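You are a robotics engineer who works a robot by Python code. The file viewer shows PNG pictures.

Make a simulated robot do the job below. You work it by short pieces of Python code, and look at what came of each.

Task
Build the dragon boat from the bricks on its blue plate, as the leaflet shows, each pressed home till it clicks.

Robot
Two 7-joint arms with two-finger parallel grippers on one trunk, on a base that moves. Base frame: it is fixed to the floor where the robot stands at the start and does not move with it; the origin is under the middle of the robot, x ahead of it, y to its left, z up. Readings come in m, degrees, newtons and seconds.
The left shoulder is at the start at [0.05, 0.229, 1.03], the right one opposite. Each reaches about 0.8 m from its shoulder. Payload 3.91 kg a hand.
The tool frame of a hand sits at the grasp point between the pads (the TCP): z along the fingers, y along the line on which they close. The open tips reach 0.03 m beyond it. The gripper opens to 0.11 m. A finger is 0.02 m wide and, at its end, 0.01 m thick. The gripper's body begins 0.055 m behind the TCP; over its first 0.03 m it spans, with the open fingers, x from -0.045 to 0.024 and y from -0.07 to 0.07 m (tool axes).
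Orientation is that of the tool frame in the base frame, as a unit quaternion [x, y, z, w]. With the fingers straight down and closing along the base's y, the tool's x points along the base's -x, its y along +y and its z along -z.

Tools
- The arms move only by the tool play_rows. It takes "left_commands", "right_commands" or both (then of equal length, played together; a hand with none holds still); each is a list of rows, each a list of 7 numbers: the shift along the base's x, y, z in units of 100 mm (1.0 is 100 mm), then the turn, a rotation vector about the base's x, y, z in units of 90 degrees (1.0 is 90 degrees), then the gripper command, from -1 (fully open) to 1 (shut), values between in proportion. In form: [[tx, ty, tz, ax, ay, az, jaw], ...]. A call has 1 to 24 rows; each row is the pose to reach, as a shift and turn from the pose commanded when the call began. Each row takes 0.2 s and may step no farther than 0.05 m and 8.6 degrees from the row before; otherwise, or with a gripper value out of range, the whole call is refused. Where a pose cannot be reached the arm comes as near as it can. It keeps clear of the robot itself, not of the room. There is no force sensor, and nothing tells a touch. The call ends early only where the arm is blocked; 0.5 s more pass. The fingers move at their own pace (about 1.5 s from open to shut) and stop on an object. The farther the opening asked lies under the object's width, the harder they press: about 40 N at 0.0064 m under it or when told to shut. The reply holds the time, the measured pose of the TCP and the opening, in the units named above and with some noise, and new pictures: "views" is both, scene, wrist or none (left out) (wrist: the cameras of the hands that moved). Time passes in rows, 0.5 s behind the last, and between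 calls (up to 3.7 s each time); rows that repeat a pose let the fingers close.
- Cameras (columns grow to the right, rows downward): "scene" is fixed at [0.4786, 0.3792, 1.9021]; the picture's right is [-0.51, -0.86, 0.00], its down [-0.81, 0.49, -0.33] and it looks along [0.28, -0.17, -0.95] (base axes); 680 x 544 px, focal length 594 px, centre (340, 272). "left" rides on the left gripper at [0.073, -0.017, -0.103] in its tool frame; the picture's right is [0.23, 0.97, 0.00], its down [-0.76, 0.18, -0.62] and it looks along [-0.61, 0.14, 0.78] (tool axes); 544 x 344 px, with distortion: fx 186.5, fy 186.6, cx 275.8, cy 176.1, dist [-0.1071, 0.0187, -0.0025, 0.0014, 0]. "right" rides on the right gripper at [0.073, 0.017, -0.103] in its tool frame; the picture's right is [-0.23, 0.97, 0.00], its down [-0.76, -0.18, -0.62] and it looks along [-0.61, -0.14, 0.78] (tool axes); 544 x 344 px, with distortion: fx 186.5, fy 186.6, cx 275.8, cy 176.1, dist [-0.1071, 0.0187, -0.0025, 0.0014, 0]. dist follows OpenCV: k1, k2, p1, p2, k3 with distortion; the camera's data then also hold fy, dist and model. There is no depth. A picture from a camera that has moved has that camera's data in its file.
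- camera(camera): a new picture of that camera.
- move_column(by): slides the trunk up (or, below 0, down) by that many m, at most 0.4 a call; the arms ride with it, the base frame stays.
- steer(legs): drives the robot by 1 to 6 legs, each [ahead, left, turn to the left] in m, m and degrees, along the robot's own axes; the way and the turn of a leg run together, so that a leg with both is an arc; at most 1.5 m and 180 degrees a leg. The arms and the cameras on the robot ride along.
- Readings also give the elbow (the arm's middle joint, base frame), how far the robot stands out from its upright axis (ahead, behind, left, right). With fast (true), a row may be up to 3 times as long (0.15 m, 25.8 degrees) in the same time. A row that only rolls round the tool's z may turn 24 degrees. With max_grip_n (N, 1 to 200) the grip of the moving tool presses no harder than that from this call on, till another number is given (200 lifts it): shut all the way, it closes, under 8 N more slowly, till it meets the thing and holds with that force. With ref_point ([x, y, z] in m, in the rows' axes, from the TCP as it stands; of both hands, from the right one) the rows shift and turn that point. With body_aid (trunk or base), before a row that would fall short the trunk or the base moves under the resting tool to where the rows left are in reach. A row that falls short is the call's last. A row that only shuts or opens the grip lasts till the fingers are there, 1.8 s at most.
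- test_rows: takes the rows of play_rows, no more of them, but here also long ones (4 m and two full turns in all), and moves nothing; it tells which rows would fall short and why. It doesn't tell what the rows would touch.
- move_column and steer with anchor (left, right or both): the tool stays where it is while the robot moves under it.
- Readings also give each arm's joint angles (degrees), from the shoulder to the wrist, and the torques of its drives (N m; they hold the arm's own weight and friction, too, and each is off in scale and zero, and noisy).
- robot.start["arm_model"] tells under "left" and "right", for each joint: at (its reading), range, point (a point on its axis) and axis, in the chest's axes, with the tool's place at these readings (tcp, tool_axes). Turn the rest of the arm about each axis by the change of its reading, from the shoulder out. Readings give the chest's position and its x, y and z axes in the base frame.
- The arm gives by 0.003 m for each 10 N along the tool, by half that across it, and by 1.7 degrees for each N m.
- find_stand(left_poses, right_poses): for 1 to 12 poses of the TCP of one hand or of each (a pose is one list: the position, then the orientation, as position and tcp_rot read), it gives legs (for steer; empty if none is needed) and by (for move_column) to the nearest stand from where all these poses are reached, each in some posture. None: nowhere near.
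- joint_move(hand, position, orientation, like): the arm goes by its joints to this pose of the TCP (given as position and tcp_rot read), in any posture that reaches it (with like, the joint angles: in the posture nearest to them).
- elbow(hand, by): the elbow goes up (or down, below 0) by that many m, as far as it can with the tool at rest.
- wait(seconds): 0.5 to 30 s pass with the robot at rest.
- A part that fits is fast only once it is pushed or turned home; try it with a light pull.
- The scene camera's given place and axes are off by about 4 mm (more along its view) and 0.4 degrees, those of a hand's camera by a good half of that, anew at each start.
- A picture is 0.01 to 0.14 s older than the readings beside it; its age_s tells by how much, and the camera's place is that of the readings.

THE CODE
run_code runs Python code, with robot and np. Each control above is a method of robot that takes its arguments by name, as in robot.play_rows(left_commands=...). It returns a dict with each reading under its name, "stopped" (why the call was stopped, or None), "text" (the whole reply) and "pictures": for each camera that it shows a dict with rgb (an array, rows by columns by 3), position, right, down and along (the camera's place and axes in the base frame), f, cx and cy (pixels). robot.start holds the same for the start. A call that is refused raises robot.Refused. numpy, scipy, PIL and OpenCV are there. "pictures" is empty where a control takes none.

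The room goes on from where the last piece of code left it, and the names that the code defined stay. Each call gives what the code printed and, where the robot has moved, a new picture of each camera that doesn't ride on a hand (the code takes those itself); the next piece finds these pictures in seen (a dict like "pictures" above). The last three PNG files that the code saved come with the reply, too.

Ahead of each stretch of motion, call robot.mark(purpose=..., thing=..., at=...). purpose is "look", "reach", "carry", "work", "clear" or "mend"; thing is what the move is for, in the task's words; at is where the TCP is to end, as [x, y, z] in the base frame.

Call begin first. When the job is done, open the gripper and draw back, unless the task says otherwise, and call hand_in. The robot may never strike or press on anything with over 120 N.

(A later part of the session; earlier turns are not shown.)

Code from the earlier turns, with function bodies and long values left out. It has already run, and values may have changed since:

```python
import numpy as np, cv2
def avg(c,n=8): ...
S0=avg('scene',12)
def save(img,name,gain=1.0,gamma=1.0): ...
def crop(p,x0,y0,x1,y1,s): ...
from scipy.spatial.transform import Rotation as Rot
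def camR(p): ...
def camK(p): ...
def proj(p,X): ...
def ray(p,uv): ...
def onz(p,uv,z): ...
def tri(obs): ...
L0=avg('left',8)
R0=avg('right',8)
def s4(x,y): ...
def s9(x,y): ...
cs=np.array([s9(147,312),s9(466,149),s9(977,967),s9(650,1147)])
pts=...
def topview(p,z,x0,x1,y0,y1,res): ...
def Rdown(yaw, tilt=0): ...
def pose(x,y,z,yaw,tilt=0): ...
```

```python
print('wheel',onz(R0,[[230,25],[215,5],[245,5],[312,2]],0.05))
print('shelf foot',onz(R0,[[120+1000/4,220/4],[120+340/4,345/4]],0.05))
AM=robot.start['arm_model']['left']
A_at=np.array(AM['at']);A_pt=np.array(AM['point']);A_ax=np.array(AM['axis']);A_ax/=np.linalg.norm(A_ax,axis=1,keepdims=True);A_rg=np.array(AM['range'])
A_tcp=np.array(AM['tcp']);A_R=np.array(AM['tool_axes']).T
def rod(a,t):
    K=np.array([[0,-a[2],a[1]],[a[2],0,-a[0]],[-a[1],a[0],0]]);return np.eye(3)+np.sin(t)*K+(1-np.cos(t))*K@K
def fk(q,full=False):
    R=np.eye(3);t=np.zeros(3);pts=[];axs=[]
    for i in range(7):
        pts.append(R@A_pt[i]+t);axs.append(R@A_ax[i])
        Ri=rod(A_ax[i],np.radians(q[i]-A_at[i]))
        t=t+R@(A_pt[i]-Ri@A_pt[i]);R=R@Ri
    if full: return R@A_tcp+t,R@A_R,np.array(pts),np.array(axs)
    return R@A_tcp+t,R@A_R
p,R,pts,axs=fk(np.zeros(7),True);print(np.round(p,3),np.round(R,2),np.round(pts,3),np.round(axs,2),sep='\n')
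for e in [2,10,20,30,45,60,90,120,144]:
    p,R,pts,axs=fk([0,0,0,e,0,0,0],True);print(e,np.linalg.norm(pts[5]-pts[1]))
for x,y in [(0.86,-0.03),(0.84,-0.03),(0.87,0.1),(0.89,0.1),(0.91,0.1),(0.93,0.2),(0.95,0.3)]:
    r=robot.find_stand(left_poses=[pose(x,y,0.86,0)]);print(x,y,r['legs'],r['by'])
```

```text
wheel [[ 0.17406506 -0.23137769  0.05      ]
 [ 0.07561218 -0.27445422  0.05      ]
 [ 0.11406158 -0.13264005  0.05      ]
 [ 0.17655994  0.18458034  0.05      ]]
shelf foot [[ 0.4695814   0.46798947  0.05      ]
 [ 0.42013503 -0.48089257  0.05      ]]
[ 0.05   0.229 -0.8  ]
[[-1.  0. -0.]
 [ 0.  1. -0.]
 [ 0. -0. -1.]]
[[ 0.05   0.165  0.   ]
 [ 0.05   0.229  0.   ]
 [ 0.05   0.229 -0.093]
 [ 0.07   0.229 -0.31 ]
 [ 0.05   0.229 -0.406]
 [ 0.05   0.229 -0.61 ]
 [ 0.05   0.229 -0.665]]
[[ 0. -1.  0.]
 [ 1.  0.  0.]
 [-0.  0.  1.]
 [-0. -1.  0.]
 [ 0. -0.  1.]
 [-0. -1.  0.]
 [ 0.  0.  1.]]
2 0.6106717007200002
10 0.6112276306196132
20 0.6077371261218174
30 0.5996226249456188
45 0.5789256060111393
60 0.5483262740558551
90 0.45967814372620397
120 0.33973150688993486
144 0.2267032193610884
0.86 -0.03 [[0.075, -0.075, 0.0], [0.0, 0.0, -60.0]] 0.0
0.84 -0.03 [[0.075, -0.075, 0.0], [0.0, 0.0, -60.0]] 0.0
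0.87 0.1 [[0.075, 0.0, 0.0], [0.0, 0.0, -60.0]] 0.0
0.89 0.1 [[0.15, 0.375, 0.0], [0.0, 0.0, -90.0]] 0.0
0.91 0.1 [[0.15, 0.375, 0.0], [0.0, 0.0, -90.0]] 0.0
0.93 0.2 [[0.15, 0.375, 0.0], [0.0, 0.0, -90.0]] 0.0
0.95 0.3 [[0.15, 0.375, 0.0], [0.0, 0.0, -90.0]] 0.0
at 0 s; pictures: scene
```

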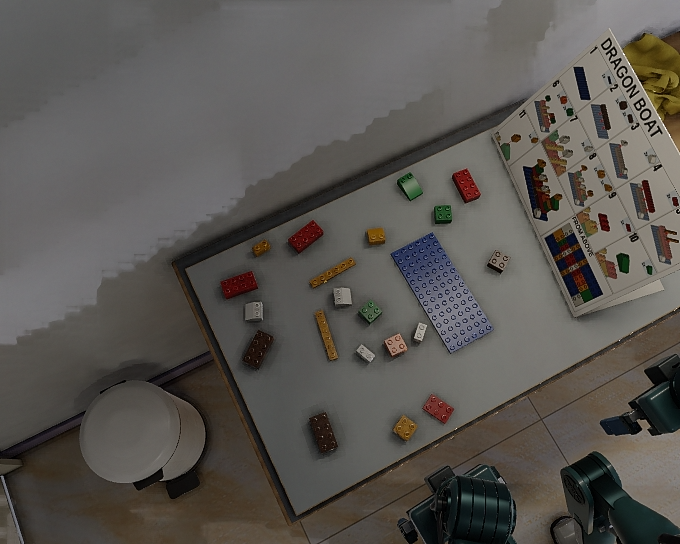

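```python
def ik(pt,Rt,q0,iters=200,pull=True):
    q=np.array(q0,float)
    for it in range(iters):
        p,R,pts,axs=fk(q,True)
        e=np.r_[pt-p,0.2*Rot.from_matrix(Rt@R.T).as_rotvec()]
        if np.linalg.norm(e)<1e-5: break
        J=np.vstack([np.cross(axs,p-pts).T,0.2*axs.T])
        m=np.minimum(q-A_rg[:,0],A_rg[:,1]-q)
        W=np.diag(np.clip(m/20,0.02,1))
        dq=W@J.T@np.linalg.solve(J@W@J.T+1e-5*np.eye(6),e)
        dq=np.degrees(dq); s=np.abs(dq).max()
        if s>8: dq*=8/s
        q=np.clip(q+dq,A_rg[:,0],A_rg[:,1])
    return q,np.linalg.norm(e)
picks={'brown22':(0.6626,-0.0924,28),'brownA':(0.559,0.3651,-7),'brownB':(0.7495,0.3933,-57),'wsA':(0.7564,0.2066,57),'wsB':(0.8175,0.3656,57),'redA':(0.8288,-0.1311,-6),'redB':(0.9003,0.2055,-81),'redC':(0.8804,0.3644,-97),'oarA':(0.8077,0.198,0),'oarB':(0.7072,0.2726,-100),'orange':(0.6262,0.17,-3),'greenA':(0.7048,0.177,10),'greenB':(0.8013,-0.055,-30),'w12A':(0.6233,0.118,35),'w12B':(0.6416,0.227,-75),'y22':(0.4913,0.237,20),'yslope':(0.8295,0.0855,-30),'red23':(0.4889,0.1686,20),'gcurve':(0.886,-0.03,-3),'y12':(0.9245,0.292,0),'near':(0.575,0.07,-3),'far':(0.77,0.0,-3)}
rng=np.random.default_rng(0)
def tochest(P,Rm,st):
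    Rz=Rot.from_euler('z',st[2],degrees=True).as_matrix()
    return Rz.T@(np.array(P)-np.array([st[0],st[1],1.0294+st[3]])),Rz.T@Rm
def best(P,Rm,st,n=14):
    pt,Rt=tochest(P,Rm,st);out=[]
    for i in range(n):
        q0=A_at if i==0 else rng.uniform(A_rg[:,0]*0.8,A_rg[:,1]*0.8)
        q,e=ik(pt,Rt,q0,80)
        if e<1e-4:
            m=np.minimum(q-A_rg[:,0],A_rg[:,1]-q).min();out.append((i,round(m),np.round(q).astype(int).tolist(),round(fk(q,True)[2][3][2],2)))
    return out
for st in [(0.135,0.25,-90,0)]:
    for k,(x,y,yaw) in picks.items():
        o=best([x,y,0.84],Rdown(yaw).as_matrix(),st)
        print(k,[a for a in o if a[0]==0],'|',sorted(o,key=lambda a:-a[1])[:2])
```

```text
brown22 [(0, 39, [14, 104, -27, 101, 102, -76, 123], np.float64(0.07))] | [(0, 39, [14, 104, -27, 101, 102, -76, 123], np.float64(0.07)), (7, 36, [23, 101, -32, 101, -81, 79, -57], np.float64(0.05))]
brownA [(0, 0, [-66, -14, 107, 138, 81, -115, 22], np.float64(-0.12))] | [(9, 6, [82, 63, 96, 138, -89, -94, -118], np.float64(-0.02)), (13, 6, [90, 63, 90, 138, 90, 90, 62], np.float64(0.0))]
brownB [(0, 1, [-65, 19, 105, 98, 68, -114, -39], np.float64(-0.12))] | [(6, 13, [60, 67, 107, 98, -80, -102, -133], np.float64(-0.06)), (9, 11, [8, 136, -127, 98, 26, 43, 77], np.float64(0.21))]
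wsA [(0, 1, [-61, 37, 91, 108, 72, -114, 107], np.float64(-0.12))] | [(12, 36, [121, 38, 89, 108, -109, -65, 5], np.float64(0.12)), (3, 3, [70, 144, -90, 108, -78, 74, -71], np.float64(0.08))]
wsB [(0, 1, [-65, 32, 103, 83, 64, -112, 74], np.float64(-0.1))] | [(5, 16, [67, 68, 102, 83, -81, -99, -5], np.float64(-0.04)), (10, 3, [167, 58, 59, 83, -133, -58, 7], np.float64(0.15))]
redA [(0, 18, [-48, 109, 19, 50, 120, -77, 51], np.float64(0.06))] | [(13, 23, [80, 79, -76, 50, -94, 92, -125], np.float64(-0.01)), (8, 21, [-45, 115, 3, 50, 134, -72, 47], np.float64(0.08))]
redB [(0, 5, [-53, 58, 91, 65, 57, -110, -54], np.float64(-0.09))] | [(9, 40, [118, 59, 89, 65, -114, -75, -112], np.float64(0.07)), (8, 25, [-24, 122, -91, 65, 28, 60, 83], np.float64(0.13))]
redC [(0, 1, [-65, 44, 105, 63, 57, -109, -88], np.float64(-0.08))] | [(2, 24, [86, 77, 92, 63, -88, -91, -147], np.float64(-0.0)), (8, 23, [83, 77, 94, 63, -87, -92, -146], np.float64(-0.01))]
oarA [(0, 1, [-57, 44, 90, 94, 67, -114, 44], np.float64(-0.11))] | [(1, 38, [108, 43, 90, 94, 78, 77, 134], np.float64(0.07)), (2, 11, [83, 136, -90, 94, 94, -85, 48], np.float64(0.02))]
oarB [(0, 1, [-65, 22, 96, 117, 75, -114, -55], np.float64(-0.12))] | [(10, 24, [89, 45, 90, 117, 91, 91, 8], np.float64(-0.01)), (0, 1, [-65, 22, 96, 117, 75, -114, -55], np.float64(-0.12))]
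orange [(0, 0, [-62, 30, 87, 136, 81, -115, 72], np.float64(-0.12))] | [(1, 8, [161, 22, 97, 136, -138, -26, -35], np.float64(0.26)), (11, 3, [167, 22, 97, 136, -153, -22, -22], np.float64(0.27))]
greenA [(0, 0, [-61, 35, 88, 120, 76, -115, 72], np.float64(-0.12))] | [(5, 24, [94, 28, 90, 120, -92, -86, -47], np.float64(0.02)), (10, 24, [102, 28, 91, 120, -96, -79, -47], np.float64(0.06))]
greenB [(0, 2, [-1, 68, 34, 76, 58, -113, 32], np.float64(-0.11))] | [(1, 29, [24, 103, -41, 76, -75, 78, -143], np.float64(0.06)), (12, 25, [90, 23, 90, 76, 90, 90, 142], np.float64(0.0))]
w12A [(0, 0, [-58, 40, 80, 135, 80, -115, 120], np.float64(-0.12))] | [(4, 9, [90, 7, 90, 135, -90, -90, -17], np.float64(0.0)), (13, 7, [56, 140, -79, 135, -79, 64, -61], np.float64(0.13))]
w12B [(0, 1, [-65, 20, 93, 133, 80, -114, -14], np.float64(-0.12))] | [(6, 3, [65, 30, 92, 133, -81, -112, -147], np.float64(-0.11)), (0, 1, [-65, 20, 93, 133, 80, -114, -14], np.float64(-0.12))]
y22 [] | []
yslope [(0, 1, [-41, 59, 74, 84, 62, -114, 21], np.float64(-0.11))] | [(6, 44, [113, 36, 98, 84, 69, 71, 124], np.float64(0.09)), (5, 11, [-24, 136, -71, 84, 14, 48, 154], np.float64(0.19))]
red23 [] | []
gcurve [(0, 11, [13, 76, 18, 50, 58, -104, 42], np.float64(-0.06))] | [(8, 25, [56, 91, -56, 50, 91, -90, 46], np.float64(0.0)), (13, 25, [59, 91, -60, 50, -89, 90, -134], np.float64(0.0))]
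y12 [(0, 1, [-65, 57, 100, 51, 59, -104, 13], np.float64(-0.06))] | [(13, 27, [-39, 108, -107, 51, -122, -76, -31], np.float64(0.06)), (1, 25, [50, 122, -104, 51, 139, -70, 7], np.float64(0.09))]
near [(0, 0, [-51, 49, 69, 140, 82, -115, 99], np.float64(-0.12))] | [(1, 4, [76, -8, 82, 140, -85, -105, -43], np.float64(-0.07)), (7, 4, [55, 130, -71, 140, -82, 68, -81], np.float64(0.11))]
far [(0, 1, [-28, 63, 57, 92, 65, -114, 65], np.float64(-0.12))] | [(3, 35, [61, 110, -72, 92, 99, -80, 69], np.float64(0.05)), (7, 31, [33, 116, -58, 92, 112, -68, 66], np.float64(0.11))]
at 0 s; pictures: none, as the robot has not moved
```

```python
from scipy.optimize import brentq
SH=np.array([0.05,0.229,0]);R0t=np.diag([-1.,1,-1])
def w0(q4):
    R4=rod(np.array([0,-1.,0]),np.radians(q4));E=np.array([0.02,0,-0.31])
    return E+R4@np.array([-0.02,0,-0.30]),R4
SW=np.radians(np.arange(0,360,4))
def aik(pt,Rt):
    W=pt-Rt[:,2]*0.19-SH;d=np.linalg.norm(W)
    if d>0.61 or d<0.2268: return np.zeros((0,7)),np.zeros((0,3))
    q4=brentq(lambda a:np.linalg.norm(w0(a)[0])-d,7.5,144.1)
    W0,R4=w0(q4);u=W/d;u0=W0/d
    ax=np.cross(u0,u);Ra=Rot.from_rotvec(ax/np.linalg.norm(ax)*np.arccos(np.clip(u0@u,-1,1)))
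    R3=Rot.from_rotvec(SW[:,None]*u)*Ra
    e=R3.as_euler('YXZ',degrees=True);el=R3.apply([0.02,0,-0.31])+SH
    w=((R3*Rot.from_matrix(R4)).inv()*Rot.from_matrix(Rt@R0t.T)).as_euler('ZYZ',degrees=True)
    wrap=lambda a:(a+180)%360-180
    out=[];els=[]
    for sb in (0,1):
        s=np.stack([-e[:,0],e[:,1],e[:,2]],1) if sb==0 else np.stack([wrap(-e[:,0]+180),180-e[:,1],wrap(e[:,2]+180)],1)
        for wb in (0,1):
            ww=np.stack([w[:,0],-w[:,1],w[:,2]],1) if wb==0 else np.stack([wrap(w[:,0]+180),w[:,1],wrap(w[:,2]+180)],1)
            out.append(np.c_[s,np.full(len(s),q4),ww]);els.append(el)
    return np.vstack(out),np.vstack(els)
import warnings;warnings.filterwarnings('ignore')
def marg(Q): 
    m=np.minimum(Q-A_rg[:,0],A_rg[:,1]-Q); m[:,3]=np.minimum(Q[:,3]-12,144-Q[:,3]); return m.min(1)
def fam(P,Rm,st):
    Q,el=aik(*tochest(P,Rm,st))
    if len(Q)==0: return -99,None
    ok=(Q[:,5]<0)&(Q[:,4]>0)&(Q[:,1]>95)
    if not ok.any(): return -98,None
    m=np.where(ok,marg(Q),-97);i=m.argmax();return int(m[i]),np.round(Q[i]).astype(int)
Q,el=aik(A_tcp,A_R);i=np.abs(Q-A_at).max(1).argmin();print(Q[i])
names=list(picks)
sts=[(0.09,0.1,-45,0),(0.09,0.2,-45,0),(0.09,0.1,-60,0),(0.09,0.2,-60,0),(0.09,0.0,-60,0),(0.11,0.2,-75,0),(0.11,0.3,-75,0),(0.135,0.25,-90,0),(0.135,0.3,-90,0),(0.145,0.4,-90,0),(0.135,0.25,-90,0.1),(0.135,0.25,-90,0.2),(0.09,0.15,-60,0.2)]
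print(' '*8,*[f'{s[1]:.2f}/{s[2]}/{s[3]}' for s in sts])
for k,(x,y,yaw) in picks.items():
    print(f'{k:8s}',*[f'{fam([x,y,0.84],Rdown(yaw).as_matrix(),st)[0]:10d}' for st in sts])
```

```text
[-21.15664289 132.45474193  42.91652893 106.40446739 131.41970903
 -91.02960011  40.50770198]
         0.10/-45/0 0.20/-45/0 0.10/-60/0 0.20/-60/0 0.00/-60/0 0.20/-75/0 0.30/-75/0 0.25/-90/0 0.30/-90/0 0.40/-90/0 0.25/-90/0.1 0.25/-90/0.2 0.15/-60/0.2
brown22           1        -12         21          6         34         30         10         40         39         15         45          6         -9
brownA           12          9         -5          0         -2        -11        -99        -16        -99        -99         -2         -4         25
brownB           38         40         20         26         22          7         10         -1          0          0          8          6         34
wsA              39         21         34         39         26         22         35          4         10         26         18         32         30
wsB              40         31         34         37         29         16         23          6          7          9         14         11         13
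redA            -99        -99         -5        -99         13         -1        -99         21         -1        -99         -1        -36        -99
redB            -99        -99         23          8         15         39         39         24         30         38         33         21        -99
redC             -7          2         18         35        -99         28         34         15         16         19         20         16        -99
oarA             25         12         39         40         34         29         38         10         17         31         23         28         -1
oarB             39         40         21         32         13          6         22         -2         -1         11         12         22         45
orange           24         27         18         21          9         12         18         -2          8         17         11         21         32
greenA           40         22         32         38         20         21         34          2         11         29         16         35         48
greenB           -5        -99         14         -2         35         26          1         40         40          4         49         -3        -27
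w12A             27         18         18         25         17         14         23          9         13         24         13         23         14
w12B             27         30         18         22          5          6         17         -8         -3         14         12         24         34
y22             -99        -99        -99        -99        -12        -99        -99        -99        -99        -99        -99         -3          8
yslope            6         -6         38         16         40         40         31         29         35         40         35         41        -18
red23           -99          6        -99        -99        -99        -99        -99        -99        -99        -99        -99          2          9
gcurve          -99        -99        -10        -99         10          4        -99         37         16        -99         12        -41        -99
y12             -99        -99        -99        -99        -99         28         31         25         27         34         28         15        -99
near             21         12         11         21          7          8         22          4         10         25          8         19          4
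far               5         -7         30         12         39         40         20         35         39         31         42         51        -13
at 0 s; pictures: none, as the robot has not moved
```

```python
BL=onz(S0,[[491,135]],0.805)[0];BR=onz(S0,[[575,317]],0.805)[0]
ex=(BR-BL)/np.linalg.norm(BR-BL)
d=ray(S0,[[610,29]])[0];o=S0['position'];t=((BL-o)@ex)/(d@ex);TL=o+t*d
print(BL,BR,TL,np.linalg.norm(BR-BL),np.linalg.norm(TL-BL))
ey=(TL-BL)/np.linalg.norm(TL-BL)
LEAF=dict(BL=BL,ex=ex,ey=ey)
def leafview(p,u0,u1,v0,v1,res,L=LEAF):
    us=np.arange(u0,u1,res);vs=np.arange(v1,v0,-res)
    U,V=np.meshgrid(us,vs)
    X=L['BL']+U.reshape(-1,1)*L['ex']+V.reshape(-1,1)*L['ey']
    uv=proj(p,X).astype(np.float32)
    return cv2.remap(np.asarray(p['rgb'],np.float32),uv[:,0].reshape(U.shape),uv[:,1].reshape(U.shape),cv2.INTER_CUBIC)
save(leafview(S0,0,0.43,0,0.31,0.0003),'leaf.png',1.7,0.85)
save(leafview(S0,0.08,0.34,0.17,0.28,0.00017),'leaf2.png',1.7,0.75)
save(leafview(S0,0.08,0.43,0.0,0.095,0.00022),'leaf3.png',1.9,0.7)
```

```text
[ 0.90258164 -0.24943289  0.805     ] [ 0.49562122 -0.15303674  0.805     ] [ 0.86703632 -0.39949631  1.06733296] 0.41822123048069376 0.3043042558778478
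at 0 s; pictures: leaf.png, leaf2.png, leaf3.png
```

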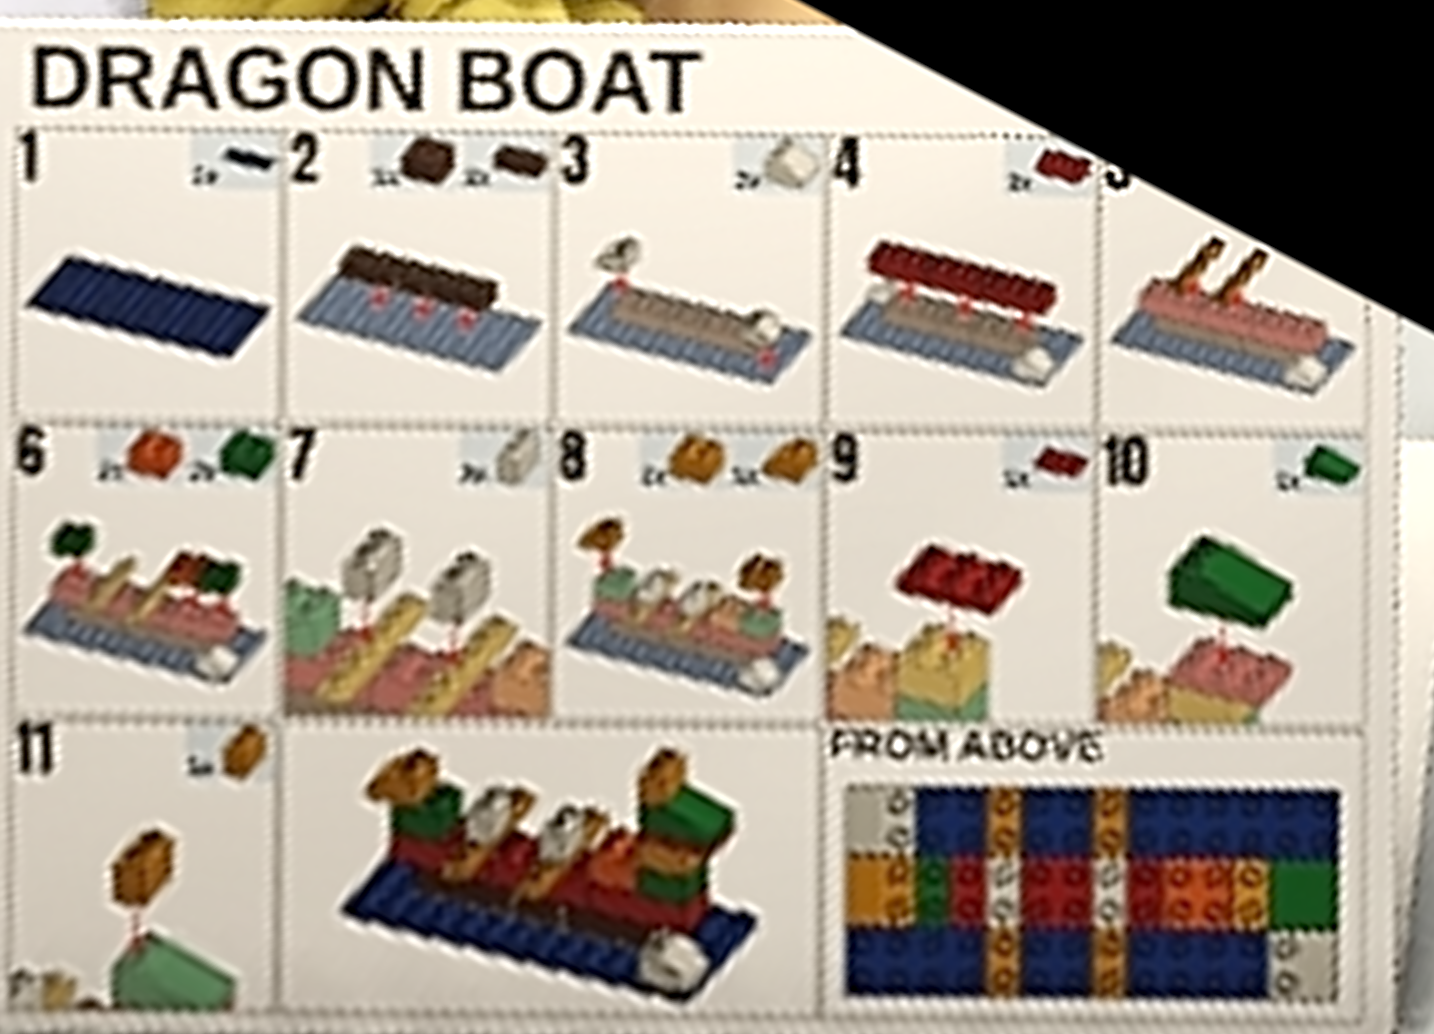

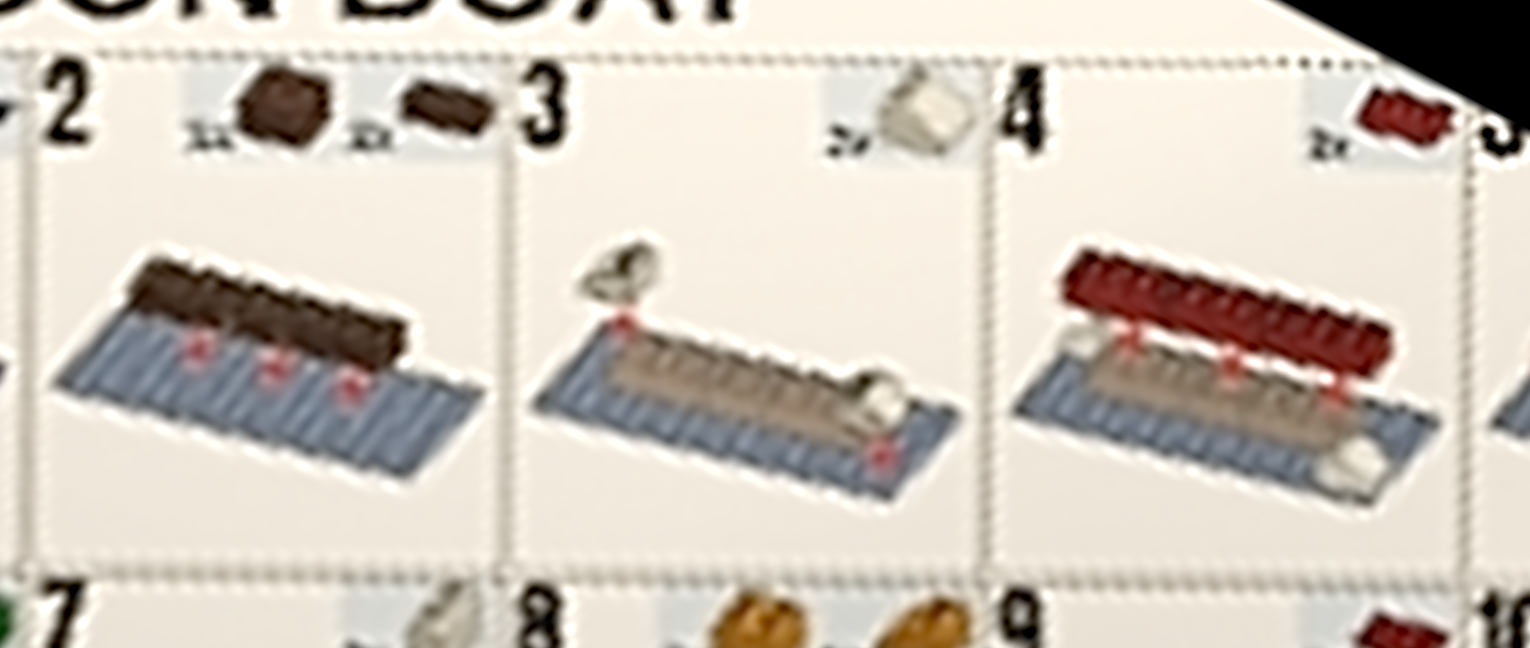

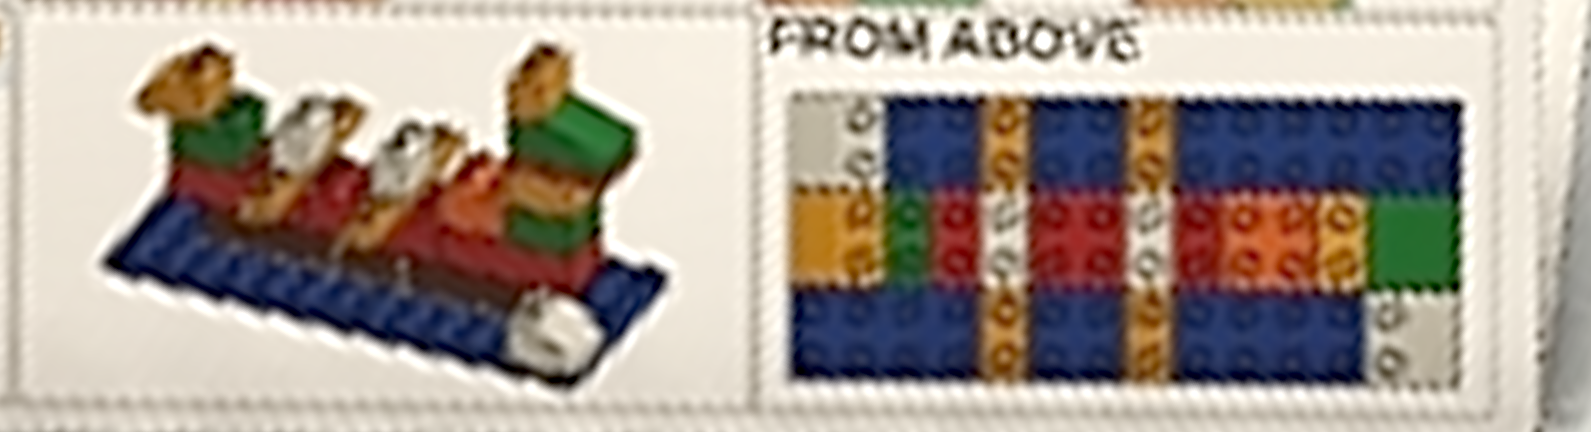

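```python
rs=[robot.camera(camera='left') for i in range(12)]
print(rs[0].keys()); print(rs[0]['text'])
try:
    print(np.array([r['left_position'] for r in rs])); print(np.array([r['left_tcp_rot'] for r in rs]))
except Exception as e: print(e)
print(np.array([r['pictures']['left']['position'] for r in rs]))
print(np.array([r['pictures']['left']['along'] for r in rs]))
t=robot.test_rows(left_commands=[[1.8,1.0,-1.6,0,0,-7/90,-0.2],[1.8,1.0,-2.15,0,0,-7/90,-0.2]]);print(t['text'])
```

```text
dict_keys(['stopped', 'text', 'taken', 'pictures'])
taken
'left_position'
[[0.3073 0.2478 1.16  ]
 [0.3073 0.2478 1.16  ]
 [0.3073 0.2478 1.16  ]
 [0.3073 0.2478 1.16  ]
 [0.3073 0.2478 1.16  ]
 [0.3073 0.2478 1.16  ]
 [0.3073 0.2478 1.16  ]
 [0.3073 0.2478 1.16  ]
 [0.3073 0.2478 1.16  ]
 [0.3073 0.2478 1.16  ]
 [0.3073 0.2478 1.16  ]
 [0.3073 0.2478 1.16  ]]
[[ 0.6073  0.1416 -0.7818]
 [ 0.6073  0.1416 -0.7818]
 [ 0.6073  0.1416 -0.7818]
 [ 0.6073  0.1416 -0.7818]
 [ 0.6073  0.1416 -0.7818]
 [ 0.6073  0.1416 -0.7818]
 [ 0.6073  0.1416 -0.7818]
 [ 0.6073  0.1416 -0.7818]
 [ 0.6073  0.1416 -0.7818]
 [ 0.6073  0.1416 -0.7818]
 [ 0.6073  0.1416 -0.7818]
 [ 0.6073  0.1416 -0.7818]]
every row is in reach
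at 0 s; pictures: scene
```

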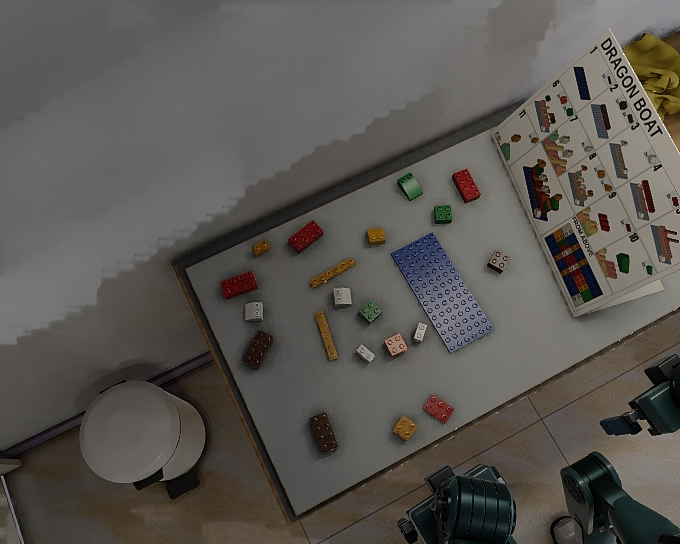

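```python
from scipy.spatial.transform import Slerp
ST=dict(p=np.array([0.3803,0.2653,1.0576]),R=Rdown(0),w=0.11)
LOG=[];VIEWS={}
def jaw(w): return float(np.clip(1-2*w/0.11,-1,1))
def mkrows(poses):
    rows=[]
    for p,R,w in poses:
        rv=(R*ST['R'].inv()).as_rotvec(degrees=True)/90
        rows.append([float(v) for v in np.r_[(np.asarray(p)-ST['p'])*10,rv]]+[jaw(w)])
    return rows
def play(poses,**kw):
    r=robot.play_rows(left_commands=mkrows(poses),**kw)
    ST.update(p=np.array(poses[-1][0],float),R=poses[-1][1],w=poses[-1][2])
    after(r)
    return r
def after(r):
    c=robot.camera(camera='left')['pictures']['left']
    LOG.append(dict(cmd=(ST['p'].copy(),ST['R']),pos=np.array(r['left_position']),rot=Rot.from_quat(r['left_tcp_rot']),cp=np.array(c['position']),cR=camR(c),q=r['left_joint angles'],tq=r['left_joint torques'],w=r['left_grip_width'],t=r['time_s']))
    e=(Rot.from_quat(r['left_tcp_rot'])*ST['R'].inv()).as_rotvec(degrees=True)
    print('t',r['time_s'],'stop',r['stopped'],'pos',r['left_position'],'err mm',np.round((np.array(r['left_position'])-ST['p'])*1000,1),'rot',np.round(e,2),'w',r['left_grip_width'],'\n  q',r['left_joint angles'],'tq',r['left_joint torques'],'elbow z',r['left_elbow'][2],'chest',r['chest position'])
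def path(way,R1,w1,vmax=0.045,wstart=0.0,rspan=(0,1),n=None,blend=0.03):
    # smooth path through way points; corners rounded; turn and fingers on the way
    pts=[ST['p']]+[np.array(w,float) for w in way]
    dense=[pts[0]]
    for i in range(1,len(pts)-1):
        a,b,c=pts[i-1],pts[i],pts[i+1]
        la,lc=np.linalg.norm(a-b),np.linalg.norm(c-b)
        ra=min(blend,la*(0.7 if i==1 else 0.5));rc=min(blend,lc*(0.7 if i==len(pts)-2 else 0.5))
        p0=b+(a-b)/la*ra;p2=b+(c-b)/lc*rc
        for t in np.linspace(0,1,12): dense.append((1-t)**2*p0+2*t*(1-t)*b+t*t*p2)
    dense.append(pts[-1]);dense=np.array(dense)
    s=np.r_[0,np.cumsum(np.linalg.norm(np.diff(dense,axis=0),axis=1))];Ltot=s[-1]
    rv=(R1*ST['R'].inv()).as_rotvec();ang=np.degrees(np.linalg.norm(rv))
    def gen(n):
        out=[]
        for k in range(1,n+1):
            t=k/n;f=0.35*t+0.65*(3*t*t-2*t**3)
            p=np.array([np.interp(f*Ltot,s,dense[:,j]) for j in range(3)])
            g=np.clip((t-rspan[0])/(rspan[1]-rspan[0]),0,1);g=0.6*g+0.4*(3*g*g-2*g**3)
            out.append((p,Rot.from_rotvec(rv*g)*ST['R'],w1 if t>wstart else ST['w']))
        return out
    if n: return gen(n)
    for n in range(2,60):
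        o=gen(n);P_=np.array([ST['p']]+[a[0] for a in o]);Rs=[ST['R']]+[a[1] for a in o]
        if np.linalg.norm(np.diff(P_,axis=0),axis=1).max()<=vmax and max(np.degrees((Rs[i+1]*Rs[i].inv()).magnitude()) for i in range(n))<=8.4: return o
def look(name,n=6):
    p=avg('left',n);p['cmd']=(ST['p'].copy(),ST['R']);p['w']=LOG[-1]['w'];VIEWS[name]=p;return p
robot.mark(purpose='reach',thing='brown 2x4 brick',at=[0.559,0.365,0.84])
r=play(path([[0.559,0.365,0.96],[0.559,0.365,0.905]],Rdown(-7),0.062,blend=0.08))
V=look('bA_hover')
print({k:v for k,v in V.items() if k not in('rgb',)})
save(crop(V,0,0,544,344,2.5),'left.png',1.3,0.9)
```

```text
t 2.1 stop None pos [0.5589, 0.3644, 0.9057] err mm [-0.1 -0.6  0.7] rot [0.12 0.11 0.  ] w 0.0627 
  q [-57.5, 141.0, 40.8, 66.7, 124.1, -77.5, 5.9] tq [13.68, 2.01, 3.52, -2.44, -0.05, -0.01, -0.08] elbow z 1.1493 chest [-0.0008, 0.0009, 1.0294]
{'position': array([0.4853, 0.3569, 1.0098]), 'right': array([-0.1067,  0.9943,  0.0028]), 'down': array([0.7794, 0.0818, 0.6211]), 'along': array([ 0.6174,  0.0685, -0.7837]), 'f': 186.5, 'cx': 275.8, 'cy': 176.1, 'fy': 186.6, 'dist': array([-0.1071,  0.0187, -0.0025,  0.0014,  0.    ]), 'model': 'radial', 'age_s': 0.016, 'cmd': (array([0.559, 0.365, 0.905]), Rotation.from_matrix(array([[-0.99254615,  0.12186934,  0.        ],
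                            [ 0.12186934,  0.99254615,  0.        ],
                            [ 0.        ,  0.        , -1.        ]]))), 'w': 0.0627}
at 2 s; pictures: scene, left.png
```

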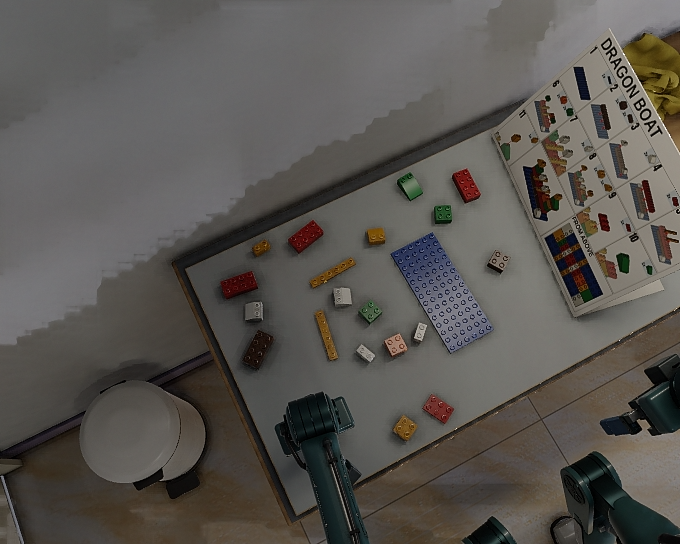

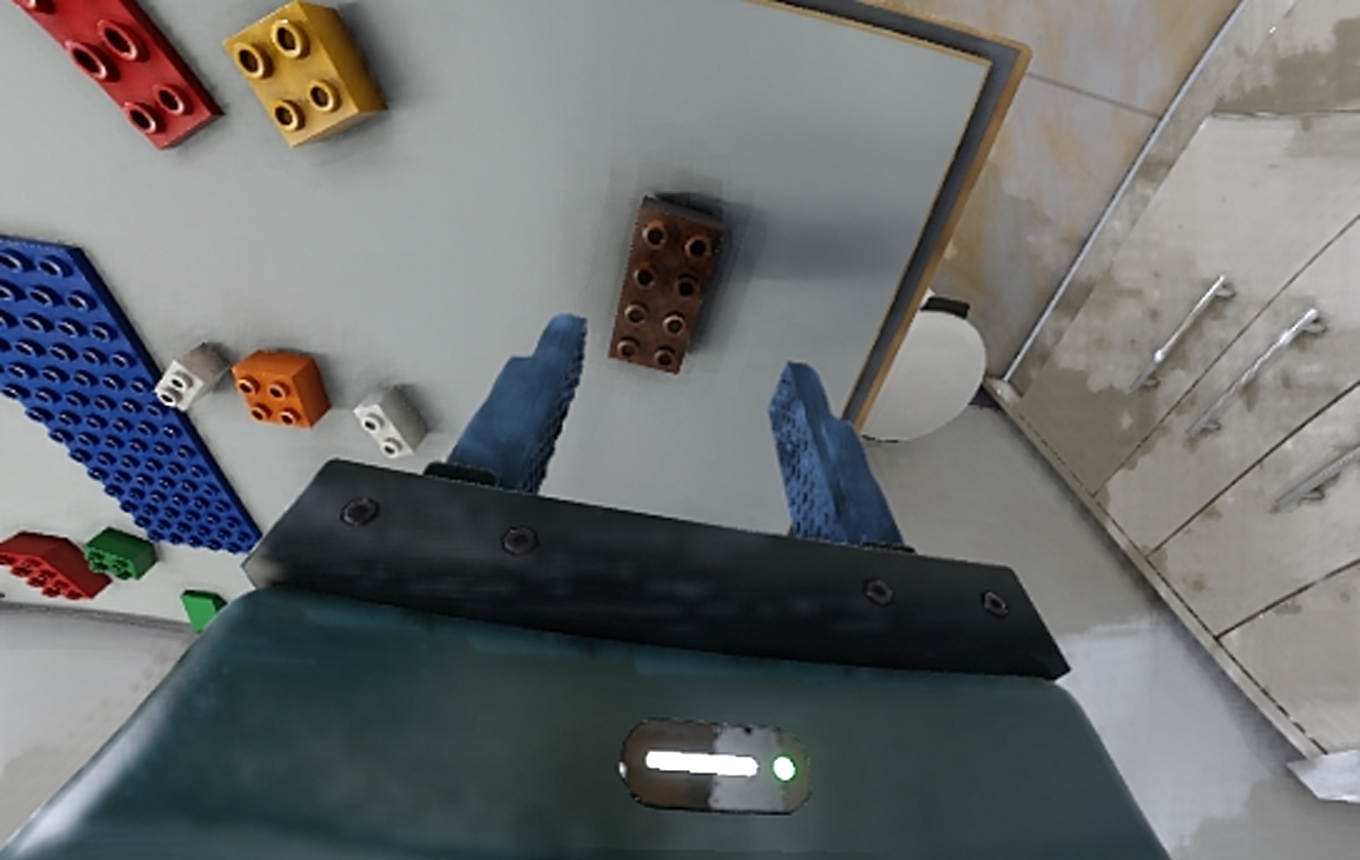

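```python
save(crop(V,0,0,170,70,8),'a.png',1.3,0.9)
save(crop(V,200,65,350,200,8),'b.png',1.8,0.75)
save(crop(V,0,85,180,250,7),'c.png',1.5,0.8)
print(robot.play_rows.__doc__)
```

```text
None
at 2 s; pictures: a.png, b.png, c.png
```

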